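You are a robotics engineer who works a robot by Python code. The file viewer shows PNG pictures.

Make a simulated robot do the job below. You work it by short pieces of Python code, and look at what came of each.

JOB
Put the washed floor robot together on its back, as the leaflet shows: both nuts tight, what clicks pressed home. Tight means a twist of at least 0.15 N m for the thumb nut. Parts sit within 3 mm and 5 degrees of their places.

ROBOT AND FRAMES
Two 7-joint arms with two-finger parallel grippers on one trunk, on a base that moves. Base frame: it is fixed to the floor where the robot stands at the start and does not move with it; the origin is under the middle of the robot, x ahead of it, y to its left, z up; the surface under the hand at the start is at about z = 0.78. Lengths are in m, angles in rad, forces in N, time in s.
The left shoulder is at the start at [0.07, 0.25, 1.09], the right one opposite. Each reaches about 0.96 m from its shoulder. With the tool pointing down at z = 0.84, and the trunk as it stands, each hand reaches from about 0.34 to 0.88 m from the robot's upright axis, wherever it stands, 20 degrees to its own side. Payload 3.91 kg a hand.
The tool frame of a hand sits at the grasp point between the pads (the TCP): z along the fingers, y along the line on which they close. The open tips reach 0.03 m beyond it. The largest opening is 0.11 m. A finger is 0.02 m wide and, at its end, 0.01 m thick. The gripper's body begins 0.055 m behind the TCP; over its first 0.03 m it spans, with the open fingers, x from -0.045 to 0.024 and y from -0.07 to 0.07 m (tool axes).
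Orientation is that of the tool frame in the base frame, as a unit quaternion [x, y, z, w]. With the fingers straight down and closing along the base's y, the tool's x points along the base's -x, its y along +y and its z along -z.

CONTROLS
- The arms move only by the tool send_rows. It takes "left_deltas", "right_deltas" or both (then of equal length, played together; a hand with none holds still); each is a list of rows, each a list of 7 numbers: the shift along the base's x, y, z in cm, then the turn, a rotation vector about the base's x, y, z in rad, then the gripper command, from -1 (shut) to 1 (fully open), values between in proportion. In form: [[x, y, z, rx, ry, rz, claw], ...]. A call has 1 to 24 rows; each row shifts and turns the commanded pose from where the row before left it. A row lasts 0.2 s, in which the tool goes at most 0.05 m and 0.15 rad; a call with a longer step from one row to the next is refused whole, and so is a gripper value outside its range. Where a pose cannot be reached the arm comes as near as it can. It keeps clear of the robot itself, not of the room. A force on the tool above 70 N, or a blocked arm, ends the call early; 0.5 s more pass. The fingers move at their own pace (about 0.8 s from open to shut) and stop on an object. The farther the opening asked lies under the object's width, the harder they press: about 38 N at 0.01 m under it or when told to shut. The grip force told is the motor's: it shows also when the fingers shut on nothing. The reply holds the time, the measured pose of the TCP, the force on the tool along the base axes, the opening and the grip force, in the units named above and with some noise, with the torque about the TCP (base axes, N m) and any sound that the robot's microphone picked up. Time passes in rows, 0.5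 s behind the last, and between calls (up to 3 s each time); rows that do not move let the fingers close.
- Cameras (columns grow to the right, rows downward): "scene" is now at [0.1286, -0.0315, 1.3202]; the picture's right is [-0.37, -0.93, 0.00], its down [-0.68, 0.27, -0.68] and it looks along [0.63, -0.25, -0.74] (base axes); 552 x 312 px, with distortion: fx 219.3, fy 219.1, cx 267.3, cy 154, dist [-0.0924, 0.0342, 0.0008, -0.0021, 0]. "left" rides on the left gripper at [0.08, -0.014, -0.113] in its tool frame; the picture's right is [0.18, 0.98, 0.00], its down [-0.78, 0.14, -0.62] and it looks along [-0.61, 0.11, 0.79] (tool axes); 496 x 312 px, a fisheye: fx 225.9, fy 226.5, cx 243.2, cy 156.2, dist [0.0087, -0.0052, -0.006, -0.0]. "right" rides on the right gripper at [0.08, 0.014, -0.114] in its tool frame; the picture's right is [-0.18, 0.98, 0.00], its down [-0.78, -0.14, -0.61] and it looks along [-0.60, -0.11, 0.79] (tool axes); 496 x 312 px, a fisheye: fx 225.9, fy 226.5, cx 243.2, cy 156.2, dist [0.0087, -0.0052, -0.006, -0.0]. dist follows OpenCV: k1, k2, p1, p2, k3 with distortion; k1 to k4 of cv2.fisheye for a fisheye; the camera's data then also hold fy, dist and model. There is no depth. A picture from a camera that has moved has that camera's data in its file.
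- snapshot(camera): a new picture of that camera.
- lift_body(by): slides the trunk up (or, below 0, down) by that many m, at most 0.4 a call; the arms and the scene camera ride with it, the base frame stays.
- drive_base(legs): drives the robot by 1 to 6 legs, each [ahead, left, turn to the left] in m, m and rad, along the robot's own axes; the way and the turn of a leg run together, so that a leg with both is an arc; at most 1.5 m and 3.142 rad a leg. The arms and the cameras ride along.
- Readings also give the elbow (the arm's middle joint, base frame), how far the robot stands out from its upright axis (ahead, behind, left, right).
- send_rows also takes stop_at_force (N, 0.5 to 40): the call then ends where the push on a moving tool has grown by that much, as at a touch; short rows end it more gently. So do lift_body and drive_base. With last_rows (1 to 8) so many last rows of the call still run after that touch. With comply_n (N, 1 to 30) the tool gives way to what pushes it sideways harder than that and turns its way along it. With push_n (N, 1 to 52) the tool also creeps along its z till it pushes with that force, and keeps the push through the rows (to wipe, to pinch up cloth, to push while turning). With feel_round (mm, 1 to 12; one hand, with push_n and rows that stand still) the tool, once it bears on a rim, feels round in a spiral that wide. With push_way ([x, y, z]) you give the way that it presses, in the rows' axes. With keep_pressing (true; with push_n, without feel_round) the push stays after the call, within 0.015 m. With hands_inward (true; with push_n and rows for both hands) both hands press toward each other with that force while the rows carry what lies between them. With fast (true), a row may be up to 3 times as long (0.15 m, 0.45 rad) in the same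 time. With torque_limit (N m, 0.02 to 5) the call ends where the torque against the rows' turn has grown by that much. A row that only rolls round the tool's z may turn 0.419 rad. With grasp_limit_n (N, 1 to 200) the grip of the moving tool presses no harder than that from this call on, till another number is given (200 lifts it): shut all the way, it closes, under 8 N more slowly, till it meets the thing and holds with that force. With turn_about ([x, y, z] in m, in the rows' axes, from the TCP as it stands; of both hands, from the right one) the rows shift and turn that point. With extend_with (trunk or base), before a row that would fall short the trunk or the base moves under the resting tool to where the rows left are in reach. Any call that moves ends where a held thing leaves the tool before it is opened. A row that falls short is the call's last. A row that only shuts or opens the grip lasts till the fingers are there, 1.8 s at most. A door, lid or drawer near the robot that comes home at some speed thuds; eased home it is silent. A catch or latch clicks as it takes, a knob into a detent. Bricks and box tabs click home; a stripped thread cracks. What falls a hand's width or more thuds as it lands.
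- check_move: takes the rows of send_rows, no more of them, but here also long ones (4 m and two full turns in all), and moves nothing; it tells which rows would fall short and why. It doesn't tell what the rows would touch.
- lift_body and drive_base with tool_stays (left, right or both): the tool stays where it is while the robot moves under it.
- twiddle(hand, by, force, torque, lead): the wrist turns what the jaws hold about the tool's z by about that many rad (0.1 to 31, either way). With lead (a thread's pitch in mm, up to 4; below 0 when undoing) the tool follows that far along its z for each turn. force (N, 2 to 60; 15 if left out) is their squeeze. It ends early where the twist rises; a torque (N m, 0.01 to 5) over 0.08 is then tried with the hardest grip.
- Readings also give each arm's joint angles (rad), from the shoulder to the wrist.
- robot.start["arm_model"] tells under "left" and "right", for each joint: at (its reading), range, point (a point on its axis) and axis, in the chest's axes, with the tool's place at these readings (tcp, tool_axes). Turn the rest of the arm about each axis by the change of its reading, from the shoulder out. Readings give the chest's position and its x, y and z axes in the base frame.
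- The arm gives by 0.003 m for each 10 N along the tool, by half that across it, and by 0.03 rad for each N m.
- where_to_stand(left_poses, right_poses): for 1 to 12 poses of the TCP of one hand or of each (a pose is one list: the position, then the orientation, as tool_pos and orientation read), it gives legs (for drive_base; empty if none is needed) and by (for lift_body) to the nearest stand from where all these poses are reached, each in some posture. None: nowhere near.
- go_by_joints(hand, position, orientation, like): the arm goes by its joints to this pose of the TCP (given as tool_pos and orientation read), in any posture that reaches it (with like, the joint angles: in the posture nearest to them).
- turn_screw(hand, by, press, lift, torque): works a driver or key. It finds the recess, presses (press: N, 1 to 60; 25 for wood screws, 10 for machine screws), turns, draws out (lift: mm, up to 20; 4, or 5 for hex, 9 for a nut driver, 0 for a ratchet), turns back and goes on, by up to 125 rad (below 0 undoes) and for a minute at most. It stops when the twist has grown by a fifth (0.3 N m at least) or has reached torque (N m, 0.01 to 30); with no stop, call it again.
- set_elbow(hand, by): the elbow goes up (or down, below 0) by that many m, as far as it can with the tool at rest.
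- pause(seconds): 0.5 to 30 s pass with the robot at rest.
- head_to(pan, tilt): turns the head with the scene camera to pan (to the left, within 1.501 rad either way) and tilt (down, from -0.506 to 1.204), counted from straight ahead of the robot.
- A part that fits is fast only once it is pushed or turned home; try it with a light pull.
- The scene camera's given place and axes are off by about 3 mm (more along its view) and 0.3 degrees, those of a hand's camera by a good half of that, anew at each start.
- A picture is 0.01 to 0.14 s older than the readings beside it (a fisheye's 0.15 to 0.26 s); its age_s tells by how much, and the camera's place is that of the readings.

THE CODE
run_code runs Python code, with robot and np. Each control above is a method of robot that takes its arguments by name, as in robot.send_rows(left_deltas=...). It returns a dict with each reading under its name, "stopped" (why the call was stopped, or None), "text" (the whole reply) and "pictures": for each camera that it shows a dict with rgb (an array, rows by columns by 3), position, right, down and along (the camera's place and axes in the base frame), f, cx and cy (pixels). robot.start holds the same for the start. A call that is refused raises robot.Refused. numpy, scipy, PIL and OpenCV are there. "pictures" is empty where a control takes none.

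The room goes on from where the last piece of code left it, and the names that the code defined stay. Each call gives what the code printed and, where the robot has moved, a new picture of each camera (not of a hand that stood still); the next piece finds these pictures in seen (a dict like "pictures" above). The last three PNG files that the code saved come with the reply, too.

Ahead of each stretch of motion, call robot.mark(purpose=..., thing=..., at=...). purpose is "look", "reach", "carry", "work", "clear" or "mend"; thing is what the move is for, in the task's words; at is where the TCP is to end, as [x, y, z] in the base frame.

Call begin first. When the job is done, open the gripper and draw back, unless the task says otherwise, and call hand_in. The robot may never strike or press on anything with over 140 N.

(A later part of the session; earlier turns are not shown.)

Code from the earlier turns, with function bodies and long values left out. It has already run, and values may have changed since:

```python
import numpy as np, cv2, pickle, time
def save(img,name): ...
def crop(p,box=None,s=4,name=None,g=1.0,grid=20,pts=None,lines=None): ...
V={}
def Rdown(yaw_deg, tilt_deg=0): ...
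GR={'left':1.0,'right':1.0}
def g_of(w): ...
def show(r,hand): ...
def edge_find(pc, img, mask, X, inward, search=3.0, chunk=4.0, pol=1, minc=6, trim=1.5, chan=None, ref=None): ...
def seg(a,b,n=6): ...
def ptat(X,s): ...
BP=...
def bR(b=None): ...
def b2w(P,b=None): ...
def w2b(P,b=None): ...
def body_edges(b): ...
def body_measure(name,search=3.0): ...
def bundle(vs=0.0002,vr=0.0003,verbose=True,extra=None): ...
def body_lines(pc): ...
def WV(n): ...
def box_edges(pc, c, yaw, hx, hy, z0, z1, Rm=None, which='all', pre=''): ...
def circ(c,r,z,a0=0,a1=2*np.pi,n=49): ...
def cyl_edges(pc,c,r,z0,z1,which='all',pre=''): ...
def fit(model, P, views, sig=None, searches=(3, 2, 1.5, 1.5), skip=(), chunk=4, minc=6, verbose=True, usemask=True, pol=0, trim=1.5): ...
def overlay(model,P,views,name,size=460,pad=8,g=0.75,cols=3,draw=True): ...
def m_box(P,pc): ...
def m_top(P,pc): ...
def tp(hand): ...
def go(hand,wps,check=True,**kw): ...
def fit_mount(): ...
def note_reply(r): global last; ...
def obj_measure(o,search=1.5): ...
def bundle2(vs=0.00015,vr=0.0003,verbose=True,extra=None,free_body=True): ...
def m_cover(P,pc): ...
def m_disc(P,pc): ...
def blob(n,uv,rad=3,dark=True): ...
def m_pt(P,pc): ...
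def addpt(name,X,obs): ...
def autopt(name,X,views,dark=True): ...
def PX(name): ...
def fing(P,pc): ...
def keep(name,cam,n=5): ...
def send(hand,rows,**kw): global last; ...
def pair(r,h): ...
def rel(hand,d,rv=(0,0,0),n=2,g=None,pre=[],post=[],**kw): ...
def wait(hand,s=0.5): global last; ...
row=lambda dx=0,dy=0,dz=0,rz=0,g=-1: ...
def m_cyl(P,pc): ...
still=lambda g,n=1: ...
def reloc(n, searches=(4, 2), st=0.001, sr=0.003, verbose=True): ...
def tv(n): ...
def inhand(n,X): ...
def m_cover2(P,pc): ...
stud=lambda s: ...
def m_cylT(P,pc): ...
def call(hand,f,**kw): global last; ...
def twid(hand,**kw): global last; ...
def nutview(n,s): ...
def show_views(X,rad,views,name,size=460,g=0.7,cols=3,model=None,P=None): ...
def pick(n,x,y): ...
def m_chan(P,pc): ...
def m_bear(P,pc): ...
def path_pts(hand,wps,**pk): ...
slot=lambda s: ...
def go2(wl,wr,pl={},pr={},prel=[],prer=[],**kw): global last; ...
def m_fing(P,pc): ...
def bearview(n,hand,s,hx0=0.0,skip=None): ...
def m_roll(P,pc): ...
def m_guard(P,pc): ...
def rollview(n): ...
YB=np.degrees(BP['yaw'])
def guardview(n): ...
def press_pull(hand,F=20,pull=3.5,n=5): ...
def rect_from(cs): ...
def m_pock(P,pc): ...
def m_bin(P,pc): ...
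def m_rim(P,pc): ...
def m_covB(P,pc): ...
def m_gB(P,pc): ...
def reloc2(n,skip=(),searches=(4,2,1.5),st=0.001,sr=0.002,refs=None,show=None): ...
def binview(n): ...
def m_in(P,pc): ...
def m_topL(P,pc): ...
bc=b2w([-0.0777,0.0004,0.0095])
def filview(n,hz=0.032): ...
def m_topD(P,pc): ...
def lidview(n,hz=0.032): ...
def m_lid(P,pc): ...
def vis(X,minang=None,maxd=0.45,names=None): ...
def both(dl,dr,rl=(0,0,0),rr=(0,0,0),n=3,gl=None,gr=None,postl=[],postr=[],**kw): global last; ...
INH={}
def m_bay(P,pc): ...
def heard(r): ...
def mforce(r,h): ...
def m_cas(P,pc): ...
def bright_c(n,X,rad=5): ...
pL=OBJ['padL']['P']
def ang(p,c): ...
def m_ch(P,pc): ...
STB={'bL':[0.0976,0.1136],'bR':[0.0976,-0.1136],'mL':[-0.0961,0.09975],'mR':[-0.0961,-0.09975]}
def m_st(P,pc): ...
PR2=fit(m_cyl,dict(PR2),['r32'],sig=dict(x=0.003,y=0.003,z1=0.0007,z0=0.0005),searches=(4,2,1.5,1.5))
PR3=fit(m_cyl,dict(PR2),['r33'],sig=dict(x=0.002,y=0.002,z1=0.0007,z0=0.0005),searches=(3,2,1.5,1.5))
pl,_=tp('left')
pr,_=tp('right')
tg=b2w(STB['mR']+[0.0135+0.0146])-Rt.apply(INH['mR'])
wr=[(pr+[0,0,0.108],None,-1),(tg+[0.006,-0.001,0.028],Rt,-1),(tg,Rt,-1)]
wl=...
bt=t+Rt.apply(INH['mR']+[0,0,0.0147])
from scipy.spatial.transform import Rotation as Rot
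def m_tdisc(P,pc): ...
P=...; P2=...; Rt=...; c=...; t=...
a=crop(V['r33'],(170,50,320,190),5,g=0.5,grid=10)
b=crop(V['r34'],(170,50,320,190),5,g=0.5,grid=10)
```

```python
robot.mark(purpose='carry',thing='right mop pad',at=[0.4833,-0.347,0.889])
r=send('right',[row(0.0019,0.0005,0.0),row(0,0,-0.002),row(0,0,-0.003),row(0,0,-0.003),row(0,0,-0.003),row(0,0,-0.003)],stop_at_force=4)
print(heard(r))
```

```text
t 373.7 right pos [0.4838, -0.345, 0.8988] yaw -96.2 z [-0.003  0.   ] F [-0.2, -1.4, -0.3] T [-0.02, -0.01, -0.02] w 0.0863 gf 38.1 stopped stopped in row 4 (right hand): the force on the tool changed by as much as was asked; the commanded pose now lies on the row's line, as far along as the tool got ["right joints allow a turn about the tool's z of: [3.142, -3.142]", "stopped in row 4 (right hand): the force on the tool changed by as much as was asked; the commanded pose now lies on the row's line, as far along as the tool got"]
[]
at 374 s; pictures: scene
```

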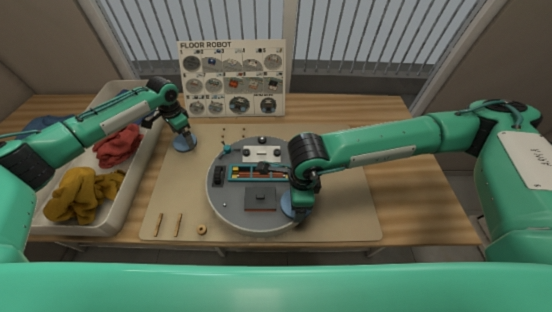

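```python
wait('right'); keep('r35','right')
def padfit(n,key):
    reloc2(n,skip=['bay','roll','bin','cas'])
    t,Rt=tv(n); c=t+Rt.apply(INH[key])
    P=dict(x=c[0],y=c[1],z1=c[2],r=0.0438,h=0.0147,tx=0.,ty=0.)
    P2=fit(m_tdisc,P,[n],sig=dict(x=0.002,y=0.002,z1=0.002,tx=0.1,ty=0.005),searches=(5,3,2,1.5),skip=('bot',))
    print(n,'tcp',np.round(w2b(t)*1e3,1),'inhand',np.round(inhand(n,[P2['x'],P2['y'],P2['z1']])*1e3,1),'body',np.round(w2b([P2['x'],P2['y'],P2['z1']])*1e3,1),'target',STB[key],np.round(Rt.apply([0,0,1]),4))
    return P2
padfit('r34','mR')
P2=padfit('r35','mR')
overlay(m_tdisc,P2,['r35'],'a.png',size=700,g=0.5)
```

```text
t 374.2 right pos [0.4838, -0.345, 0.8988] yaw -96.2 z [-0.003  0.   ] F [0.0, -1.1, 0.1] T [0.01, 0.02, -0.02] w 0.0863 gf 37.8 stopped None []
r34 145 mad 0.11 shift [-1.96  0.38 -0.18] turn [-0.93  1.18 -0.22] {'cov': (11, 0.16), 'gat': (36, 0.09), 'gbt': (8, 0.21), 'got': (40, 0.15), 'rim': (36, 0.1), 'whR': (14, 0.1)}
{'x': '481.5±0.1', 'y': '-347.7±0.1', 'z1': '880.7±0.4', 'tx': '22.9±5.6', 'ty': '2.6±2.8'}
r34 tcp [-98.3 -99.7  45.8] inhand [-0.7  0.4 19.8] body [ -97.9 -100.4   26. ] target [-0.0961, -0.09975] [-0.0031  0.     -1.    ]
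r35 151 mad 0.13 shift [-1.37 -0.01 -0.17] turn [-1.35  0.71 -0.27] {'cov': (11, 0.12), 'gat': (37, 0.14), 'gbt': (9, 0.19), 'got': (42, 0.16), 'rim': (38, 0.1), 'whR': (14, 0.11)}
{'x': '483.5±0.1', 'y': '-346.2±0.2', 'z1': '879.3±0.4', 'tx': '24.2±5.9', 'ty': '2.2±2.9'}
r35 tcp [-96.4 -98.1  44.3] inhand [-0.7  0.4 19.7] body [-96.1 -98.8  24.6] target [-0.0961, -0.09975] [-0.0033 -0.0006 -1.    ]
at 374 s; pictures: scene, a.png
```

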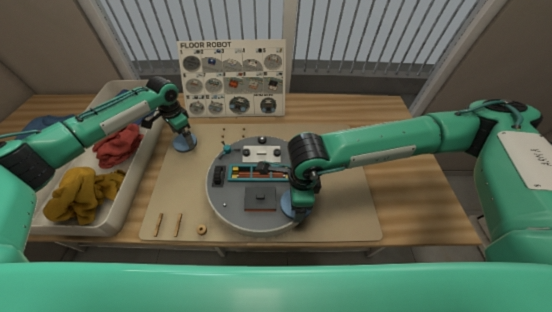

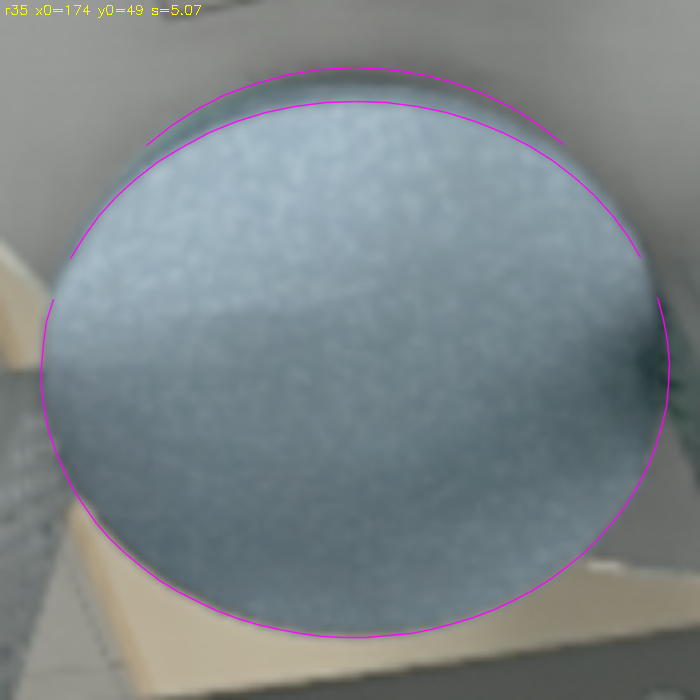

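```python
robot.mark(purpose='carry',thing='right mop pad',at=[0.4836,-0.3465,0.889])
r=send('right',[row(-0.0001,-0.0012,0.0),row(0,0,-0.002),row(0,0,-0.003),row(0,0,-0.003),row(0,0,-0.002),row(0,0,-0.002)],stop_at_force=4)
print(heard(r))
```

```text
t 375.9 right pos [0.4832, -0.3455, 0.8915] yaw -96.2 z [-0.003 -0.003] F [0.5, 2.9, -2.4] T [-0.04, -0.01, 0.02] w 0.0863 gf 38.0 stopped stopped in row 6 (right hand): the force on the tool changed by as much as was asked; the commanded pose now lies on the row's line, as far along as the tool got ["right joints allow a turn about the tool's z of: [3.142, -3.142]", 'heard: snap', "stopped in row 6 (right hand): the force on the tool changed by as much as was asked; the commanded pose now lies on the row's line, as far along as the tool got"]
['heard: snap']
at 376 s; pictures: scene, right
```

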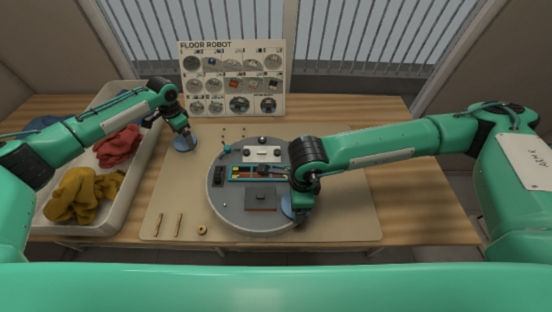

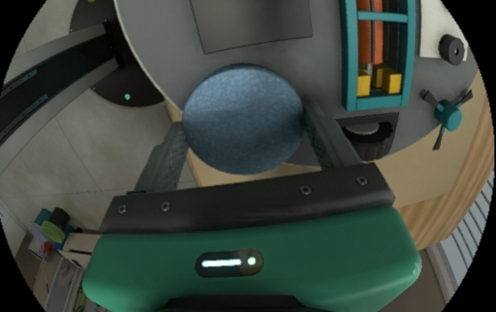

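```python
robot.mark(purpose='work',thing='right mop pad',at=[0.4832,-0.3455,0.891])
r=send('right',still(-1,3),push_n=15); print(heard(r),r['right_wrist_force'])
F=r['right_wrist_force'][2]
r=send('right',[row(0,0,0.00043*F+0.002)]+still(-1,3)); print(heard(r),mforce(r,'right'))
keep('r36','right'); keep('l47','left')
P2=padfit('r36','mR')
overlay(m_tdisc,P2,['r36'],'a.png',size=600,g=0.5)
PL2=fit(m_cyl,dict(x=pL['x'],y=pL['y'],r=0.0438,z0=0.7925,z1=0.807),['l47'],sig=dict(x=0.003,y=0.003,z1=0.001,z0=0.0005),searches=(4,2,1.5,1.5))
print(np.round(inhand('l47',[PL2['x'],PL2['y'],PL2['z1']])*1e3,1),tv('l47')[0])
overlay(m_cyl,PL2,['l47'],'b.png',size=600,g=0.5)
```

```text
t 376.8 right pos [0.4831, -0.3455, 0.8914] yaw -96.2 z [-0.003  0.   ] F [1.5, 0.2, 14.3] T [-0.18, 0.02, -0.03] w 0.0863 gf 38.1 stopped None ["right joints allow a turn about the tool's z of: [3.142, -3.142]"]
[] [1.5, 0.2, 14.3]
t 377.7 right pos [0.4831, -0.3456, 0.8915] yaw -96.2 z [-0.003  0.   ] F [0.6, 1.7, -3.6] T [-0.12, -0.11, -0.02] w 0.0863 gf 37.7 stopped None ["right joints allow a turn about the tool's z of: [3.142, -3.142]"]
[] [-0.21, 2.44, -4.31]
r36 153 mad 0.13 shift [-0.64 -0.41 -0.41] turn [-1.76 -0.09 -0.13] {'cov': (11, 0.15), 'gat': (38, 0.14), 'gbt': (10, 0.2), 'got': (42, 0.15), 'rim': (39, 0.1), 'whR': (13, 0.18)}
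{'x': '483.4±0.1', 'y': '-346.9±0.1', 'z1': '871.6±0.3', 'tx': '14.2±5.3', 'ty': '2.0±2.8'}
r36 tcp [-96.5 -98.7  36.8] inhand [-0.8  0.4 19.9] body [-96.1 -99.5  16.9] target [-0.0961, -0.09975] [-0.0007 -0.0023 -1.    ]
{'x': '802.5±0.1', 'y': '16.6±0.1', 'z1': '808.1±0.1', 'z0': '793.1±0.4'}
[ 0.4 -0.6 39.6] [0.8032 0.0168 0.8477]
at 378 s; pictures: scene, a.png, b.png
```

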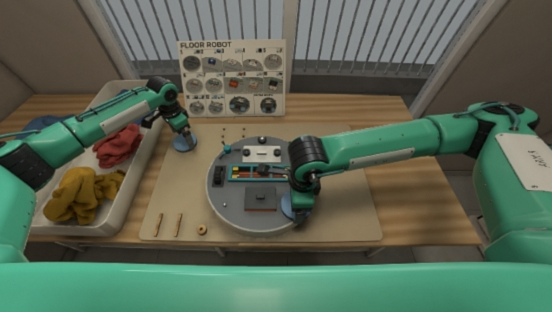

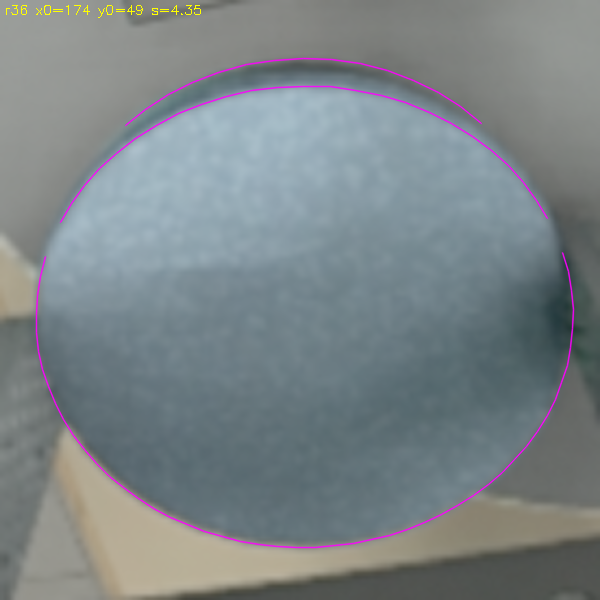

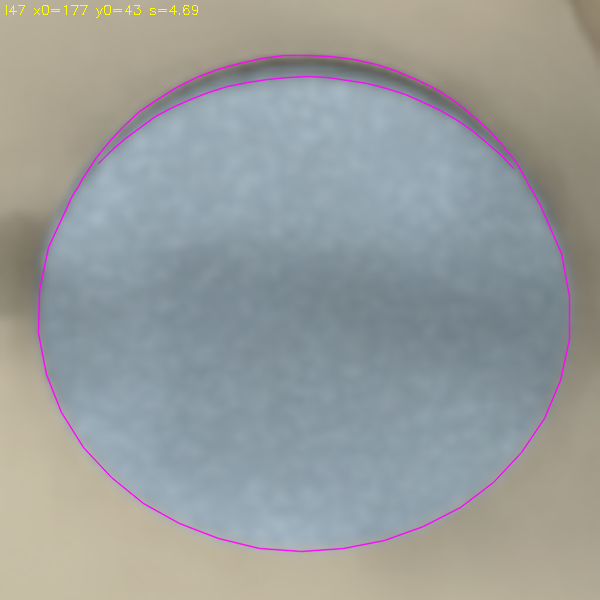

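```python
t,Rt=tv('l47'); d=np.array([PL2['x'],PL2['y'],PL2['z1']])-t; d[2]+=0.0175; print(np.round(d*1e3,1))
robot.mark(purpose='reach',thing='left mop pad (the right hand lets go of its pad)',at=[0.8025,0.0166,0.825])
gw=g_of(0.10)
Lr=[[*map(float,d*100*a),0,0,0,gw] for a in (0.4,0.4,0.2)]+still(-1,2)
Rr=[[0,0.04,-0.12,0,0,0,-1]]+still(gw,4)
r=robot.send_rows(left_deltas=Lr,right_deltas=Rr); last=r; GR['left']=-1; GR['right']=gw
for h in ('left','right'): show(r,h); pair(r,h)
wait('left'); keep('l48','left'); keep('r37','right')
PL3=fit(m_cyl,dict(PL2),['l48'],sig=dict(x=0.002,y=0.002,z1=0.0007,z0=0.0005),searches=(3,2,1.5,1.5))
INH['mL']=inhand('l48',[PL3['x'],PL3['y'],PL3['z1']]); print(np.round(INH['mL']*1e3,1),tv('l48')[0],tv('l48')[1].apply([0,0,1]))
P2=padfit('r37','mR')
```

```text
[ -0.7  -0.2 -22.1]
t 379.6 left pos [0.8014, 0.0152, 0.8256] yaw -50.1 z [ 0.008 -0.002] F [0.4, -0.7, -0.4] T [0.0, 0.01, -0.03] w 0.0867 gf 38.2 stopped None ["left joints allow a turn about the tool's z of: [2.793, -4.189]", "right joints allow a turn about the tool's z of: [3.142, -3.142]"]
t 379.6 right pos [0.483, -0.3457, 0.8913] yaw -96.2 z [-0.004 -0.001] F [0.0, 0.4, -0.3] T [0.02, 0.0, 0.01] w 0.0999 gf 0.1 stopped None ["left joints allow a turn about the tool's z of: [2.793, -4.189]", "right joints allow a turn about the tool's z of: [3.142, -3.142]"]
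t 380.1 left pos [0.8014, 0.0155, 0.8253] yaw -50.1 z [ 0.005 -0.003] F [-0.2, -0.2, 0.5] T [0.01, 0.0, -0.03] w 0.0867 gf 37.9 stopped None []
{'x': '800.9±0.1', 'y': '15.7±0.1', 'z1': '809.1±0.1', 'z0': '794.5±0.3'}
[ 0.6 -0.  17.3] [0.8012 0.0154 0.8263] [ 0.0052 -0.0023 -1.    ]
r37 146 mad 0.14 shift [-0.41 -0.28 -0.45] turn [-2.09  0.58 -0.27] {'cov': (11, 0.12), 'gat': (38, 0.16), 'gbt': (10, 0.25), 'got': (39, 0.15), 'rim': (38, 0.08), 'whR': (10, 0.14)}
{'x': '483.3±0.1', 'y': '-347.0±0.1', 'z1': '871.3±0.2', 'tx': '7.5±3.7', 'ty': '2.2±2.8'}
r37 tcp [-96.5 -98.7  36.7] inhand [-0.8  0.3 20.1] body [-96.2 -99.6  16.6] target [-0.0961, -0.09975] [-0.0025 -0.0031 -1.    ]
at 380 s; pictures: scene, right, left
```

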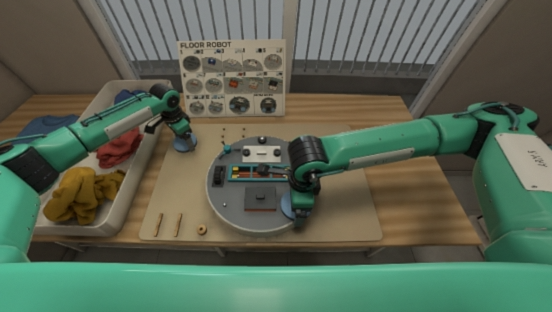

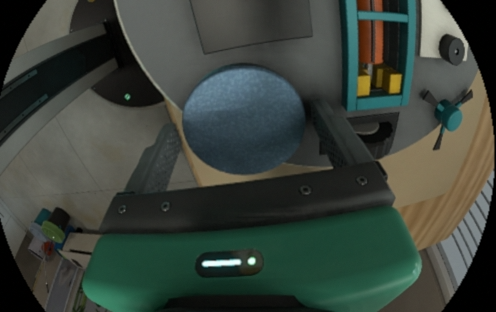

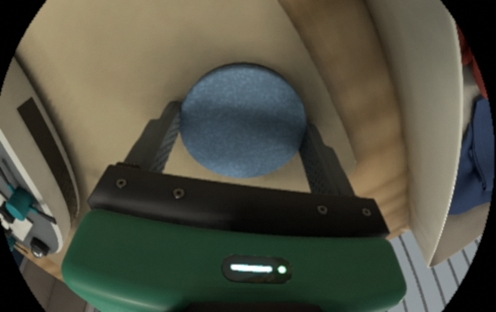

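```python
pl,_=tp('left'); pr,_=tp('right')
Rt=Rdown(-96); tg=b2w(STB['mL']+[0.015+0.0147])-Rt.apply(INH['mL']+[0,0,0.001]); print(tg)
wl=[(pl+[0,0,0.05],None,-1),(np.array([0.745,-0.015,0.935]),Rdown(-60),-1),(tg+[0.006,0.003,0.028],Rt,-1),(tg,Rt,-1)]
wr=[(pr+[0,0,0.055],None,gw),(np.array([0.50,-0.56,1.0]),Rdown(-70),gw)]
print(np.round(path_pts('left',wl,blend=0.025,v=0.036),3)); print(np.round(path_pts('right',wr,blend=0.025,v=0.03),3))
robot.mark(purpose='carry',thing='left mop pad (the right hand draws back)',at=[float(v) for v in tg])
go2(wl,wr,pl=dict(blend=0.025,v=0.036),pr=dict(blend=0.025,v=0.03))
wait('left'); keep('l49','left'); keep('r38','right'); keep('s23','scene')
P2=padfit('l49','mL')
overlay(m_tdisc,P2,['l49'],'a.png',size=600,g=0.5)
```

```text
[ 0.5042 -0.1493  0.9025]
[[ 0.801  0.015  0.842]
 [ 0.797  0.013  0.874]
 [ 0.778  0.003  0.901]
 [ 0.755 -0.009  0.924]
 [ 0.728 -0.025  0.935]
 [ 0.697 -0.042  0.934]
 [ 0.667 -0.058  0.934]
 [ 0.637 -0.075  0.933]
 [ 0.607 -0.092  0.932]
 [ 0.577 -0.109  0.932]
 [ 0.546 -0.126  0.931]
 [ 0.521 -0.14   0.929]
 [ 0.506 -0.148  0.913]
 [ 0.504 -0.149  0.903]]
[[ 0.484 -0.346  0.905]
 [ 0.484 -0.347  0.932]
 [ 0.485 -0.366  0.951]
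 [ 0.487 -0.393  0.958]
 [ 0.489 -0.421  0.965]
 [ 0.491 -0.449  0.972]
 [ 0.494 -0.477  0.979]
 [ 0.496 -0.504  0.986]
 [ 0.498 -0.532  0.993]
 [ 0.499 -0.552  0.998]
 [ 0.5   -0.56   1.   ]]
t 384.0 left pos [0.5055, -0.1494, 0.903] yaw -96.0 z [-0.001  0.001] F [0.5, -0.6, 0.7] T [0.0, 0.01, 0.01] w 0.0861 gf 36.5 stopped None ["left joints allow a turn about the tool's z of: [3.142, -3.142]", "right joints allow a turn about the tool's z of: [3.84, -2.094]"]
   rows 14 err mm [0.5 0.  1.5]
t 384.0 right pos [0.4987, -0.5601, 1.0026] yaw -70.2 z [-0.006 -0.001] F [-0.1, 0.6, -0.1] T [0.01, 0.03, 0.02] w 0.0999 gf 0.2 stopped None ["left joints allow a turn about the tool's z of: [3.142, -3.142]", "right joints allow a turn about the tool's z of: [3.84, -2.094]"]
   rows 14 err mm [0.5 0.5 2.4]
t 384.5 left pos [0.5053, -0.1496, 0.903] yaw -96.0 z [-0.003  0.003] F [-1.0, 0.7, 0.6] T [0.01, 0.0, 0.01] w 0.0861 gf 36.6 stopped None []
l49 98 mad 0.07 shift [ 0.56  0.57 -1.37] turn [ 1.59  0.11 -0.62] {'cov': (8, 0.11), 'gct': (5, 0.16), 'got': (12, 0.23), 'rim': (44, 0.05), 'whL': (29, 0.07)}
{'x': '505.8±0.1', 'y': '-147.4±0.2', 'z1': '884.6±0.4', 'tx': '15.8±7.1', 'ty': '4.6±3.4'}
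l49 tcp [-95.2  99.9  47.9] inhand [ 1.3  0.5 17.9] body [-94.7 101.2  30. ] target [-0.0961, 0.09975] [-0.0011  0.0016 -1.    ]
at 385 s; pictures: scene, right, left, a.png
```

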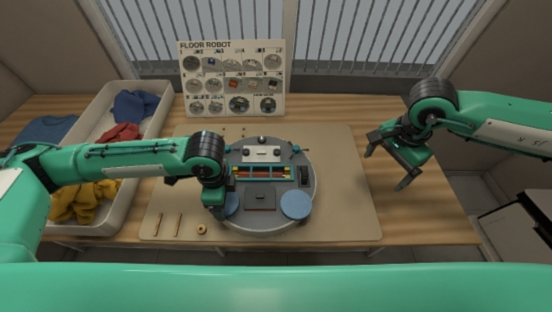

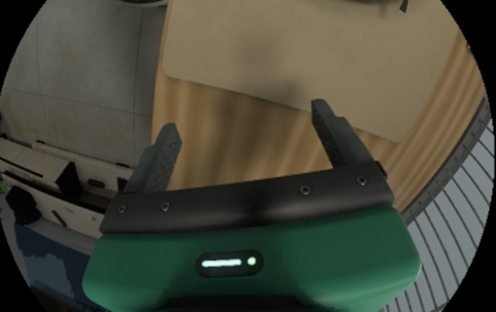

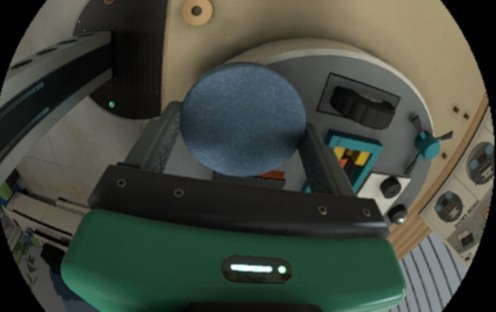

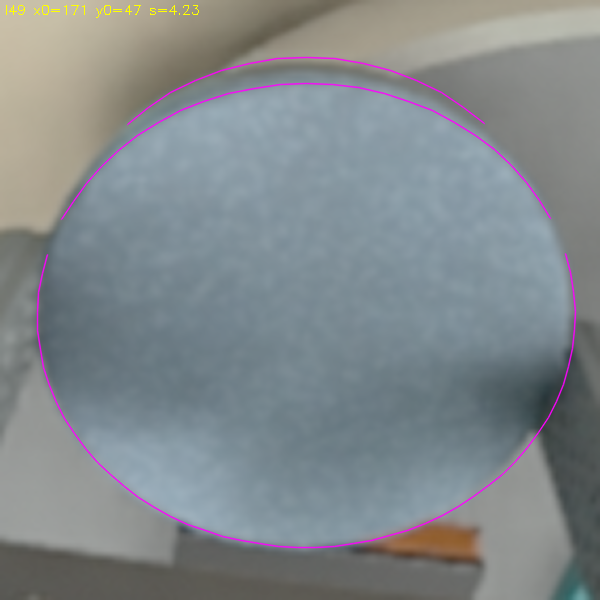

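```python
robot.mark(purpose='carry',thing='left mop pad',at=[0.504,-0.151,0.889])
r=send('left',[row(-0.0015,-0.0014,-0.002),row(0,0,-0.003),row(0,0,-0.003),row(0,0,-0.003),row(0,0,-0.003),row(0,0,-0.002),row(0,0,-0.002)],stop_at_force=4)
print(heard(r))
wait('left'); keep('l50','left'); P2=padfit('l50','mL')
```

```text
t 386.2 left pos [0.5034, -0.1494, 0.8902] yaw -95.9 z [-0.001 -0.001] F [-0.1, 2.3, -1.1] T [-0.05, 0.12, -0.04] w 0.0861 gf 36.5 stopped stopped in row 6 (left hand): the force on the tool changed by as much as was asked; the commanded pose now lies on the row's line, as far along as the tool got ["left joints allow a turn about the tool's z of: [3.142, -3.142]", 'heard: snap', "stopped in row 6 (left hand): the force on the tool changed by as much as was asked; the commanded pose now lies on the row's line, as far along as the tool got"]
['heard: snap']
t 386.8 left pos [0.5034, -0.1495, 0.8902] yaw -95.9 z [-0.003  0.   ] F [1.5, 2.4, -1.3] T [-0.08, 0.15, 0.01] w 0.0861 gf 36.9 stopped None []
l50 94 mad 0.05 shift [ 0.31 -0.71  0.01] turn [ 0.39 -0.05 -1.61] {'cov': (7, 0.06), 'gct': (5, 0.23), 'got': (10, 0.26), 'rim': (42, 0.04), 'whL': (30, 0.04)}
{'x': '504.7±0.1', 'y': '-147.8±0.1', 'z1': '871.5±0.4', 'tx': '3.3±6.7', 'ty': '7.6±3.3'}
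l50 tcp [-96.1  99.7  35.7] inhand [ 1.   0.4 18.8] body [-95.8 100.7  17. ] target [-0.0961, 0.09975] [-0.0048  0.0007 -1.    ]
at 387 s; pictures: scene, left
```

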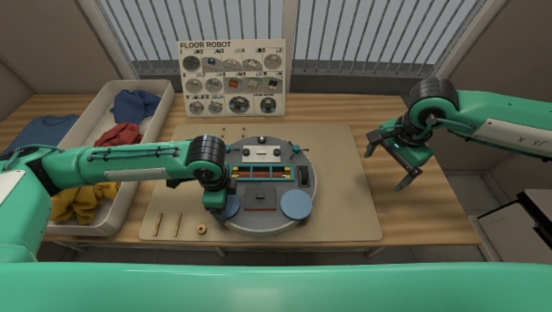

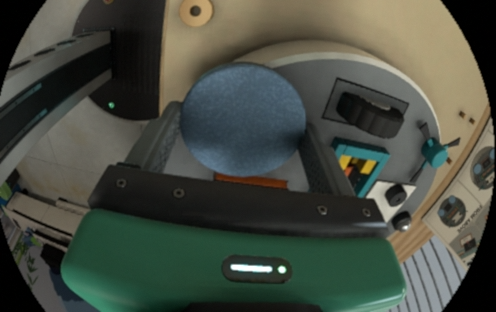

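```python
robot.mark(purpose='work',thing='left mop pad',at=[0.5034,-0.1495,0.890])
r=send('left',still(-1,3),push_n=15); print(heard(r),r['left_wrist_force'])
F=r['left_wrist_force'][2]
r=send('left',[row(0,0,0.00043*F+0.002)]+still(-1,3)); print(heard(r),mforce(r,'left'))
```

```text
t 387.5 left pos [0.5034, -0.1495, 0.8902] yaw -95.9 z [-0.003  0.   ] F [-0.2, 4.4, 19.1] T [0.05, 0.13, 0.04] w 0.0861 gf 36.5 stopped None ["left joints allow a turn about the tool's z of: [3.142, -3.142]"]
[] [-0.2, 4.4, 19.1]
t 388.4 left pos [0.5041, -0.1489, 0.8948] yaw -95.8 z [0.    0.003] F [-1.0, 0.7, -0.2] T [0.02, 0.03, 0.0] w 0.0861 gf 36.5 stopped None ["left joints allow a turn about the tool's z of: [3.142, -3.142]", 'heard: pop']
['heard: pop'] [-0.1, 0.77, -0.13]
at 388 s; pictures: scene, left
```

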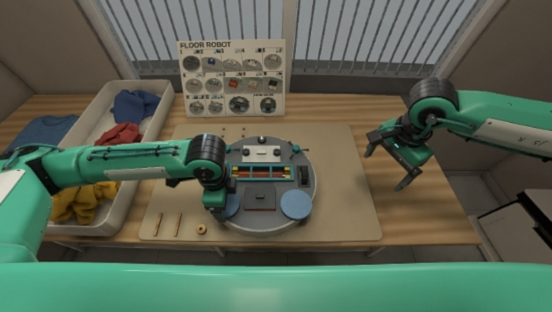

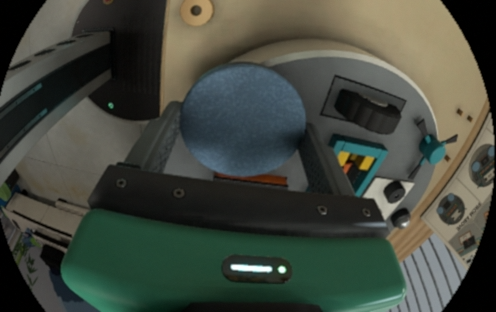

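```python
robot.mark(purpose='mend',thing='left mop pad',at=[0.5034,-0.1495,0.890])
r=send('left',[row(0,0,0.005)]); print(heard(r))
r=send('left',[row(-0.0002,0,-0.002),row(0,0,-0.003),row(0,0,-0.003),row(0,0,-0.003),row(0,0,-0.002),row(0,0,-0.002)],stop_at_force=4)
print(heard(r))
```

```text
t 388.9 left pos [0.5053, -0.15, 0.8986] yaw -95.8 z [0. 0.] F [-0.7, 1.0, 0.3] T [-0.01, -0.01, 0.02] w 0.0861 gf 36.9 stopped None ["left joints allow a turn about the tool's z of: [3.142, -3.142]"]
[]
t 390.4 left pos [0.5046, -0.1487, 0.891] yaw -95.8 z [-0.004  0.002] F [0.4, 1.2, 0.0] T [-0.05, 0.2, -0.03] w 0.0861 gf 36.8 stopped stopped in row 5 (left hand): the force on the tool changed by as much as was asked; the commanded pose now lies on the row's line, as far along as the tool got ["left joints allow a turn about the tool's z of: [3.142, -3.142]", 'heard: snap', "stopped in row 5 (left hand): the force on the tool changed by as much as was asked; the commanded pose now lies on the row's line, as far along as the tool got"]
['heard: snap']
at 390 s; pictures: scene, left
```

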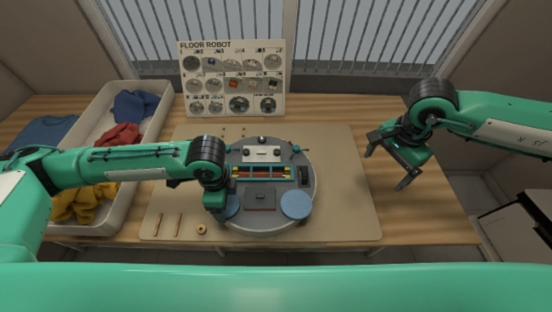

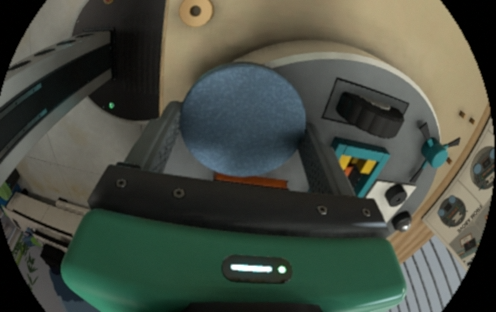

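```python
robot.mark(purpose='work',thing='left mop pad',at=[0.5046,-0.1487,0.891])
r=send('left',[row(0,0,-0.002),row(0,0,-0.002)]+still(-1,2)); print(heard(r),mforce(r,'left'))
r=send('left',[row(0,0,0.003),row(0,0,0.002)]+still(-1,3)); print(heard(r),mforce(r,'left'))
```

```text
t 391.3 left pos [0.5046, -0.1487, 0.891] yaw -95.8 z [-0.004  0.002] F [0.8, 3.6, 10.4] T [0.01, 0.24, -0.02] w 0.0861 gf 36.6 stopped None ["left joints allow a turn about the tool's z of: [3.142, -3.142]"]
[] [0.73, 2.9, 9.51]
t 392.4 left pos [0.5045, -0.1488, 0.891] yaw -95.8 z [-0.004  0.002] F [3.6, 3.6, -5.5] T [-0.02, 0.09, -0.08] w 0.0861 gf 36.5 stopped None ["left joints allow a turn about the tool's z of: [3.142, -3.142]"]
[] [3.09, 3.72, -5.31]
at 392 s; pictures: scene
```

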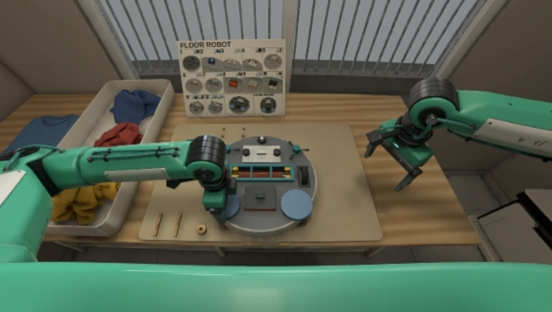

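```python
robot.mark(purpose='clear',thing='left mop pad',at=[0.49,0.03,1.01])
gw=g_of(0.10)
r=send('left',[row(0.0004,0.0005,-0.0013),row(0,0,0,g=gw)]); print(heard(r))
pl,_=tp('left')
wl=[(pl+[0,0,0.055],None,gw),(np.array([0.49,0.03,1.01]),Rdown(-30),gw)]
print(np.round(path_pts('left',wl,blend=0.025,v=0.032),3))
r=go('left',wl,blend=0.025,v=0.032)
r=wait('left'); print(r['text']); keep('l51','left'); keep('s24','scene')
```

```text
t 393.1 left pos [0.504, -0.1495, 0.8906] yaw -95.8 z [-0.004  0.002] F [-0.1, 0.0, 0.0] T [-0.02, 0.01, -0.02] w 0.1 gf 0.1 stopped None ["left joints allow a turn about the tool's z of: [3.142, -3.142]"]
[]
[[ 0.504 -0.15   0.905]
 [ 0.504 -0.149  0.934]
 [ 0.503 -0.139  0.95 ]
 [ 0.502 -0.122  0.957]
 [ 0.5   -0.103  0.963]
 [ 0.499 -0.084  0.97 ]
 [ 0.497 -0.065  0.977]
 [ 0.496 -0.046  0.983]
 [ 0.494 -0.027  0.99 ]
 [ 0.493 -0.008  0.997]
 [ 0.491  0.011  1.003]
 [ 0.49   0.024  1.008]
 [ 0.49   0.03   1.01 ]]
t 396.7 left pos [0.4897, 0.032, 1.0088] yaw -30.1 z [-0.     0.006] F [-0.1, -0.3, -0.1] T [0.01, 0.0, 0.0] w 0.1 gf 0.1 stopped None ["left joints allow a turn about the tool's z of: [3.665, -2.094]"]
   rows 13 at [0.4889 0.0319 1.0075] err mm [-1.1  1.9 -2.5]
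t 397.2 left pos [0.4897, 0.032, 1.0088] yaw -30.1 z [-0.     0.006] F [0.2, -0.4, 0.1] T [-0.05, -0.02, -0.01] w 0.1 gf 0.0 stopped None []
t: 397.2
left_tool_pos: [0.4897, 0.032, 1.0088]
left_orientation: [0.26, 0.966, 0.003, -0.001]
left_wrist_force: [0.2, -0.4, 0.1]
left_mean force: [0.24, -0.28, 0.25]
left_torque: [-0.05, -0.02, -0.01]
left_gripper_width: 0.1
left_finger_force: 0.0
left_joint angles: [1.112, 1.285, -1.117, 2.499, 1.501, -1.682, 0.759]
left_elbow: [0.3645, 0.3797, 1.1616]
right_tool_pos: [0.498, -0.56, 1.0011]
right_orientation: [0.575, 0.818, -0.002, -0.002]
right_wrist_force: [-0.9, 0.8, -0.4]
right_mean force: [0.27, -0.2, 0.03]
right_torque: [0.0, -0.01, -0.03]
right_gripper_width: 0.0999
right_finger_force: 0.2
right_joint angles: [1.569, 1.19, -1.627, 2.3, -1.607, 1.529, -0.909]
right_elbow: [0.2816, -0.8629, 1.2085]
trunk travel left (down, up): [-0.646, 0.294]
robot x, y, heading: [0.1095, -0.2278, -0.104]
stands out: [0.485, 0.29, 0.702, 0.684]
chest position: [0.1144, -0.2271, 1.2113]
chest axes: [[0.9948, -0.1022, -0.0026], [0.1022, 0.9948, 0.0], [0.0026, -0.0002, 1.0]]
head pan, tilt: [0.0, 0.92]
at 397 s; pictures: scene, left
```

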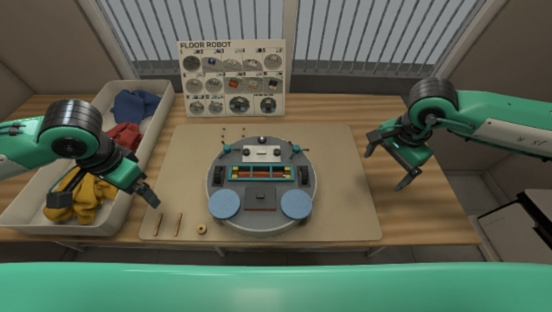

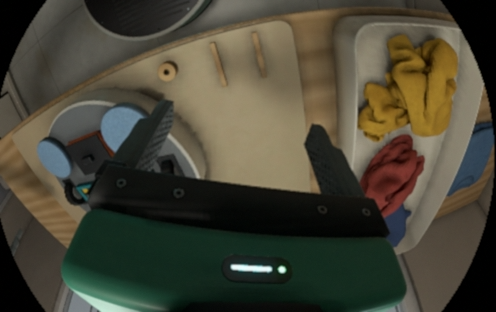

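```python
acc=[np.asarray(robot.snapshot(camera='scene')['pictures']['scene']['rgb'],float) for i in range(6)]
avg=dict(V['s24']); avg['rgb']=np.mean(acc,0)
crop(avg,(195,120,335,245),8,'a.png',g=0.7,grid=0)
crop(V['r23'],(355,115,435,195),10,'b.png',g=0.8,grid=0)
from PIL import Image
Image.open('b.png').rotate(165).save('b.png')
for n in ['r37','l50','l45']:
    reloc2(n,skip=['bay','roll','bin','cas'])
def chk(name,model,P,views,sig,**kw):
    P=fit(model,P,views,sig=sig,verbose=False,**kw); print(name,np.round(w2b([P['x'],P['y'],P['z1']])*1e3,1),{k:round(float(np.degrees(P[k])-(YB if k=='yaw' else 0)),2) for k in ('yaw','tx','ty') if k in P}); return P
s3=dict(x=0.002,y=0.002,z1=0.002)
for k,vs in [('bR',['r34','r35','r37','l43','l45']),('bL',['l45','l49','l50'])]:
    X=b2w(STB[k]+[0.022]); chk(k,m_cylT,dict(x=X[0],y=X[1],z1=X[2],r=0.0113,h=0.0215),vs,s3,skip=('bot',))
for k,Y,vs in [('wheelL',0.1298,['l43','l45','l49','l50']),('wheelR',-0.1298,['r28','r29','r30'])]:
    X=b2w([0.0015,Y,0]); chk(k,m_top,dict(x=X[0],y=X[1],z1=X[2],z0=X[2]-0.033,hx=0.0374,hy=0.0166,yaw=np.radians(YB)),vs,dict(s3,yaw=0.02))
X=b2w([BP['cx'],0,0.0115]); Pc=chk('caster',m_cylT,dict(x=X[0],y=X[1],z1=X[2],r=0.0144,h=0.0113),['r29','l43','l45'],s3,skip=('far',))
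for k in ('mL','mR'):
    X=b2w(STB[k]+[0.0168]); chk(k,m_disc,dict(x=X[0],y=X[1],z1=X[2],r=0.0438),['s24','l51'],s3)
overlay(m_cylT,Pc,['r29','l43','l45'],'c.png',size=400)
```

```text
r37 146 mad 0.14 shift [-0.41 -0.28 -0.45] turn [-2.09  0.58 -0.27] {'cov': (11, 0.12), 'gat': (38, 0.16), 'gbt': (10, 0.25), 'got': (39, 0.15), 'rim': (38, 0.08), 'whR': (10, 0.14)}
l50 94 mad 0.05 shift [ 0.31 -0.71  0.01] turn [ 0.39 -0.05 -1.61] {'cov': (7, 0.06), 'gct': (5, 0.23), 'got': (10, 0.26), 'rim': (42, 0.04), 'whL': (30, 0.04)}
l45 170 mad 0.08 shift [-0.38  0.99  0.68] turn [-0.04 -2.29 -0.08] {'cov': (56, 0.05), 'gat': (3, 0.09), 'gbt': (13, 0.05), 'gct': (17, 0.05), 'got': (31, 0.29), 'rim': (28, 0.1), 'whL': (22, 0.07)}
bR [  97.5 -114.3   21.7] {}
bL [ 97.2 113.6  22.3] {}
wheelL [  2.5 130.7  -0.1] {'yaw': 0.09}
wheelR [   2.5 -128.9   -0.2] {'yaw': 0.16}
caster [143.2  -0.1  12.3] {}
mL [-96.4  99.6  17.2] {}
mR [ -95.1 -100.4   13.8] {}
at 397 s; pictures: a.png, b.png, c.png
```

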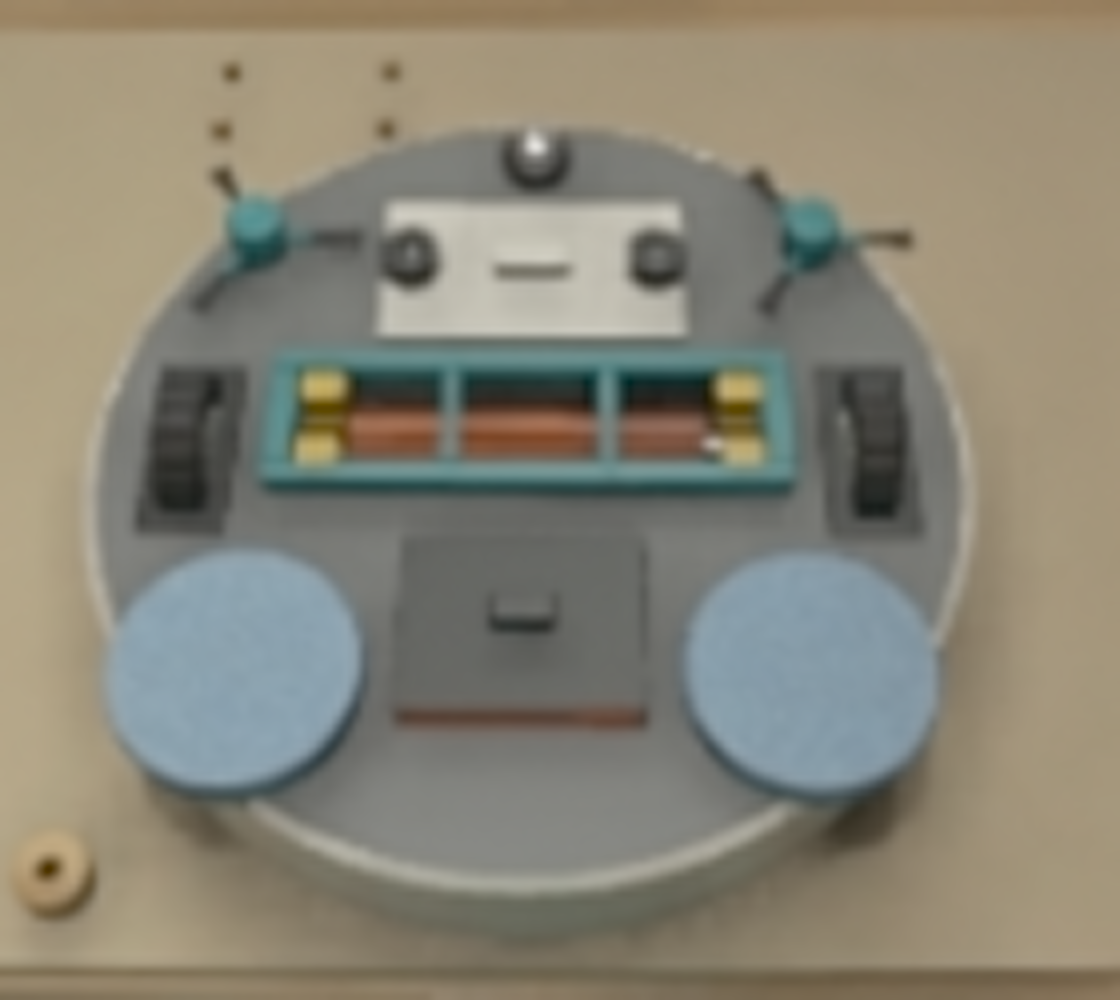

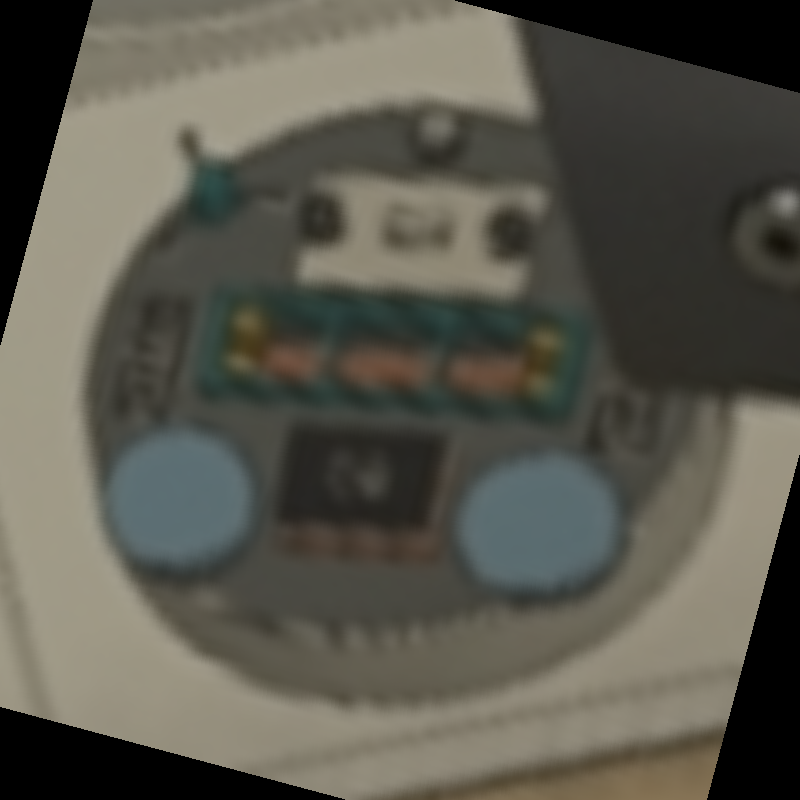

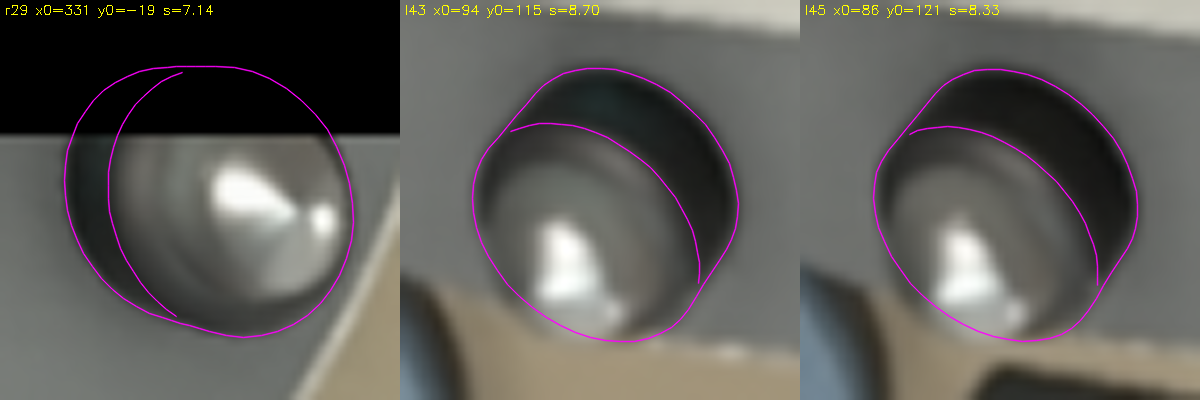

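```python
a=crop(V['r24'],(370,135,445,210),9,g=0.7,grid=0); b=crop(V['r23'],(358,115,433,190),9,g=0.7,grid=0)
save(np.hstack([a[::-1,::-1],b[::-1,::-1]]),'a.png')
crop(avg,(176,36,290,120),11,'b.png',g=0.8,grid=0)
print(bc)
for n in ['l37','r25']: pass
X=b2w([(BP['bx0']+BP['bx1'])/2,0,0.0122])
P=fit(m_top,dict(x=X[0],y=X[1],z1=X[2],z0=X[2]-0.003,hx=0.034,hy=0.044,yaw=np.radians(YB)),['l37','r25','r34','r35','r37','l38'],sig=dict(x=0.002,y=0.002,z1=0.002,yaw=0.02,hx=0.002,hy=0.002))
print(np.round(w2b([P['x'],P['y'],P['z1']])*1e3,1),np.degrees(P['yaw'])-YB,(BP['bx0']+BP['bx1'])/2)
overlay(m_top,P,['l37','r25','r37','l38'],'c.png',size=380,cols=4)
```

```text
[ 0.5122 -0.2495  0.8641]
{'x': '512.4±0.0', 'y': '-249.8±0.0', 'z1': '868.1±0.1', 'yaw': '-5.54±0.05', 'hx': '33.9±0.0', 'hy': '43.8±0.0'}
[-77.4   0.1  13.5] 0.46663280910305627 -0.07741877848510088
at 397 s; pictures: a.png, b.png, c.png
```

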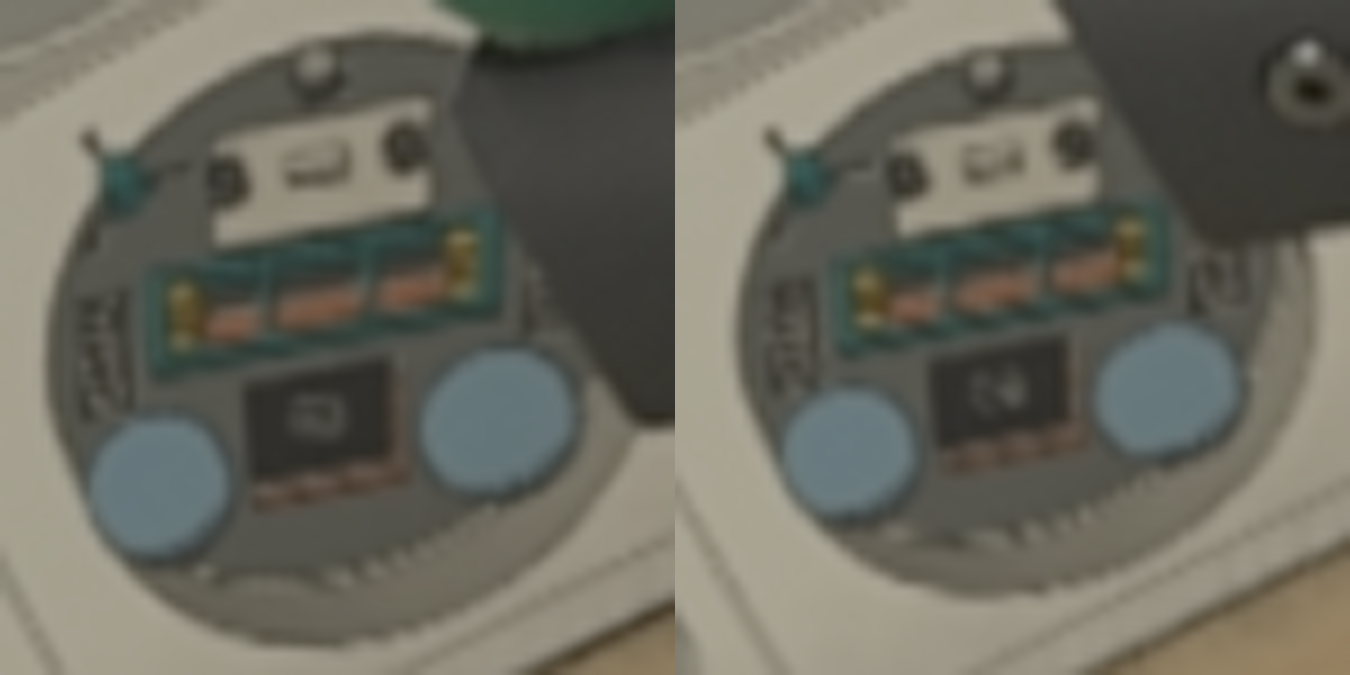

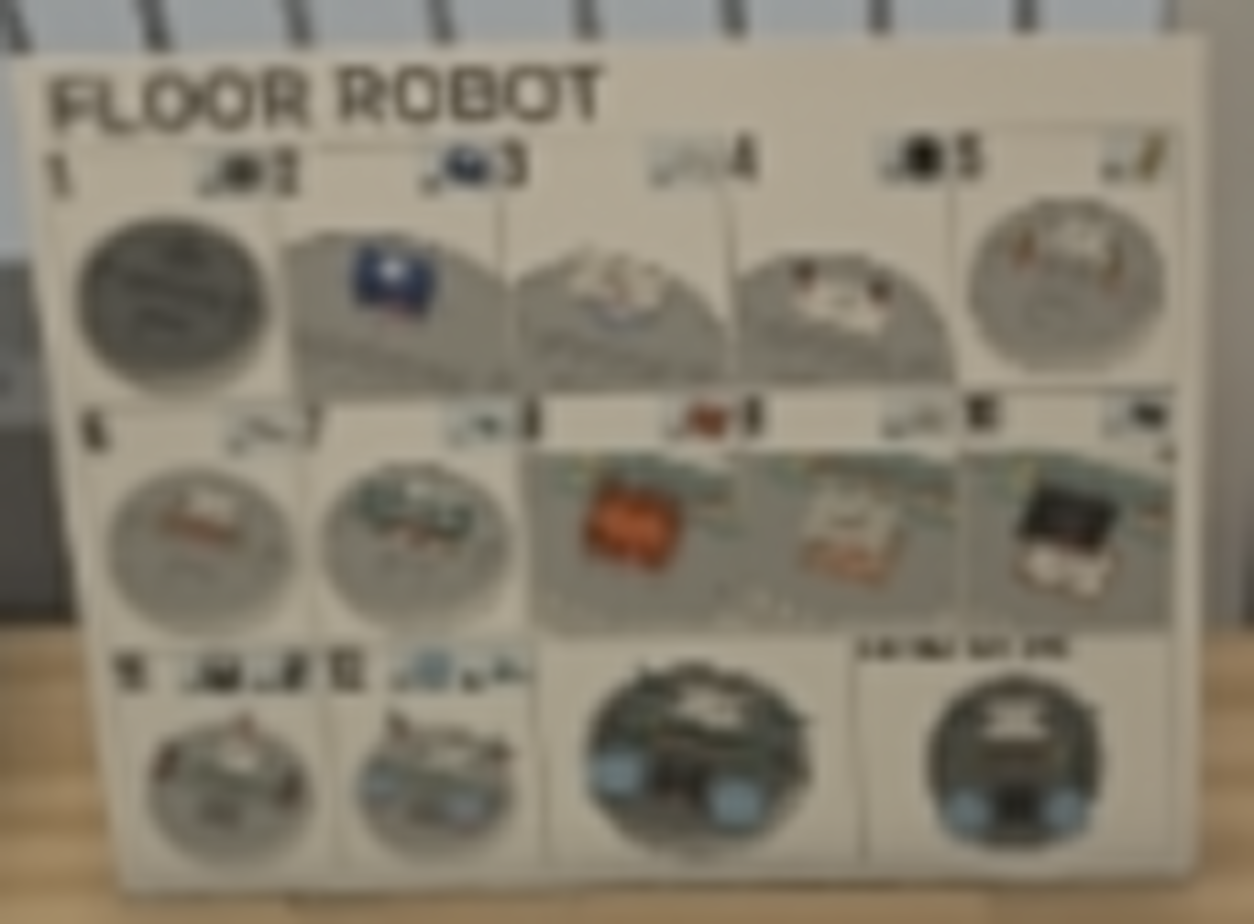

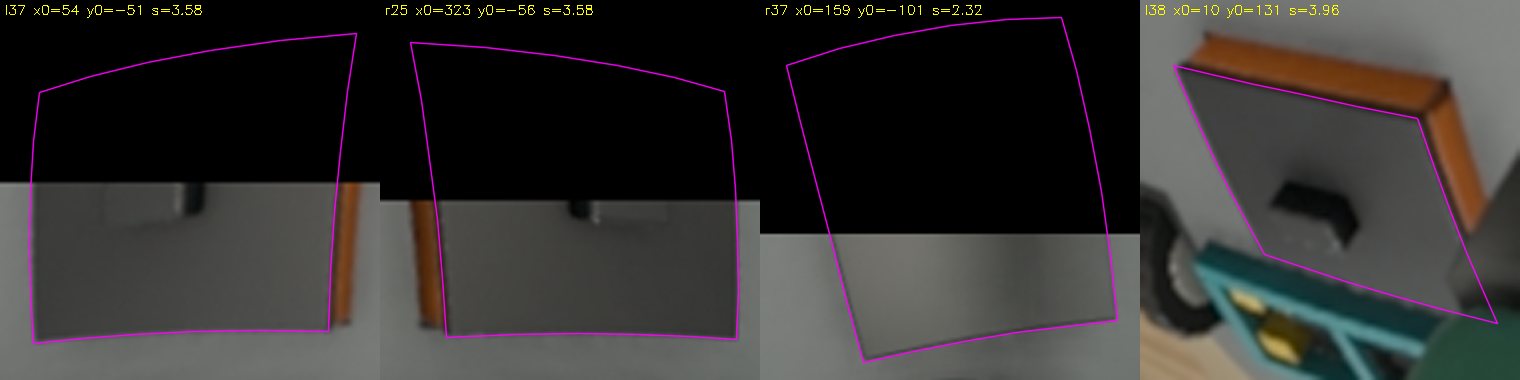

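Request:
hand_in()

```text
Handed in.
```

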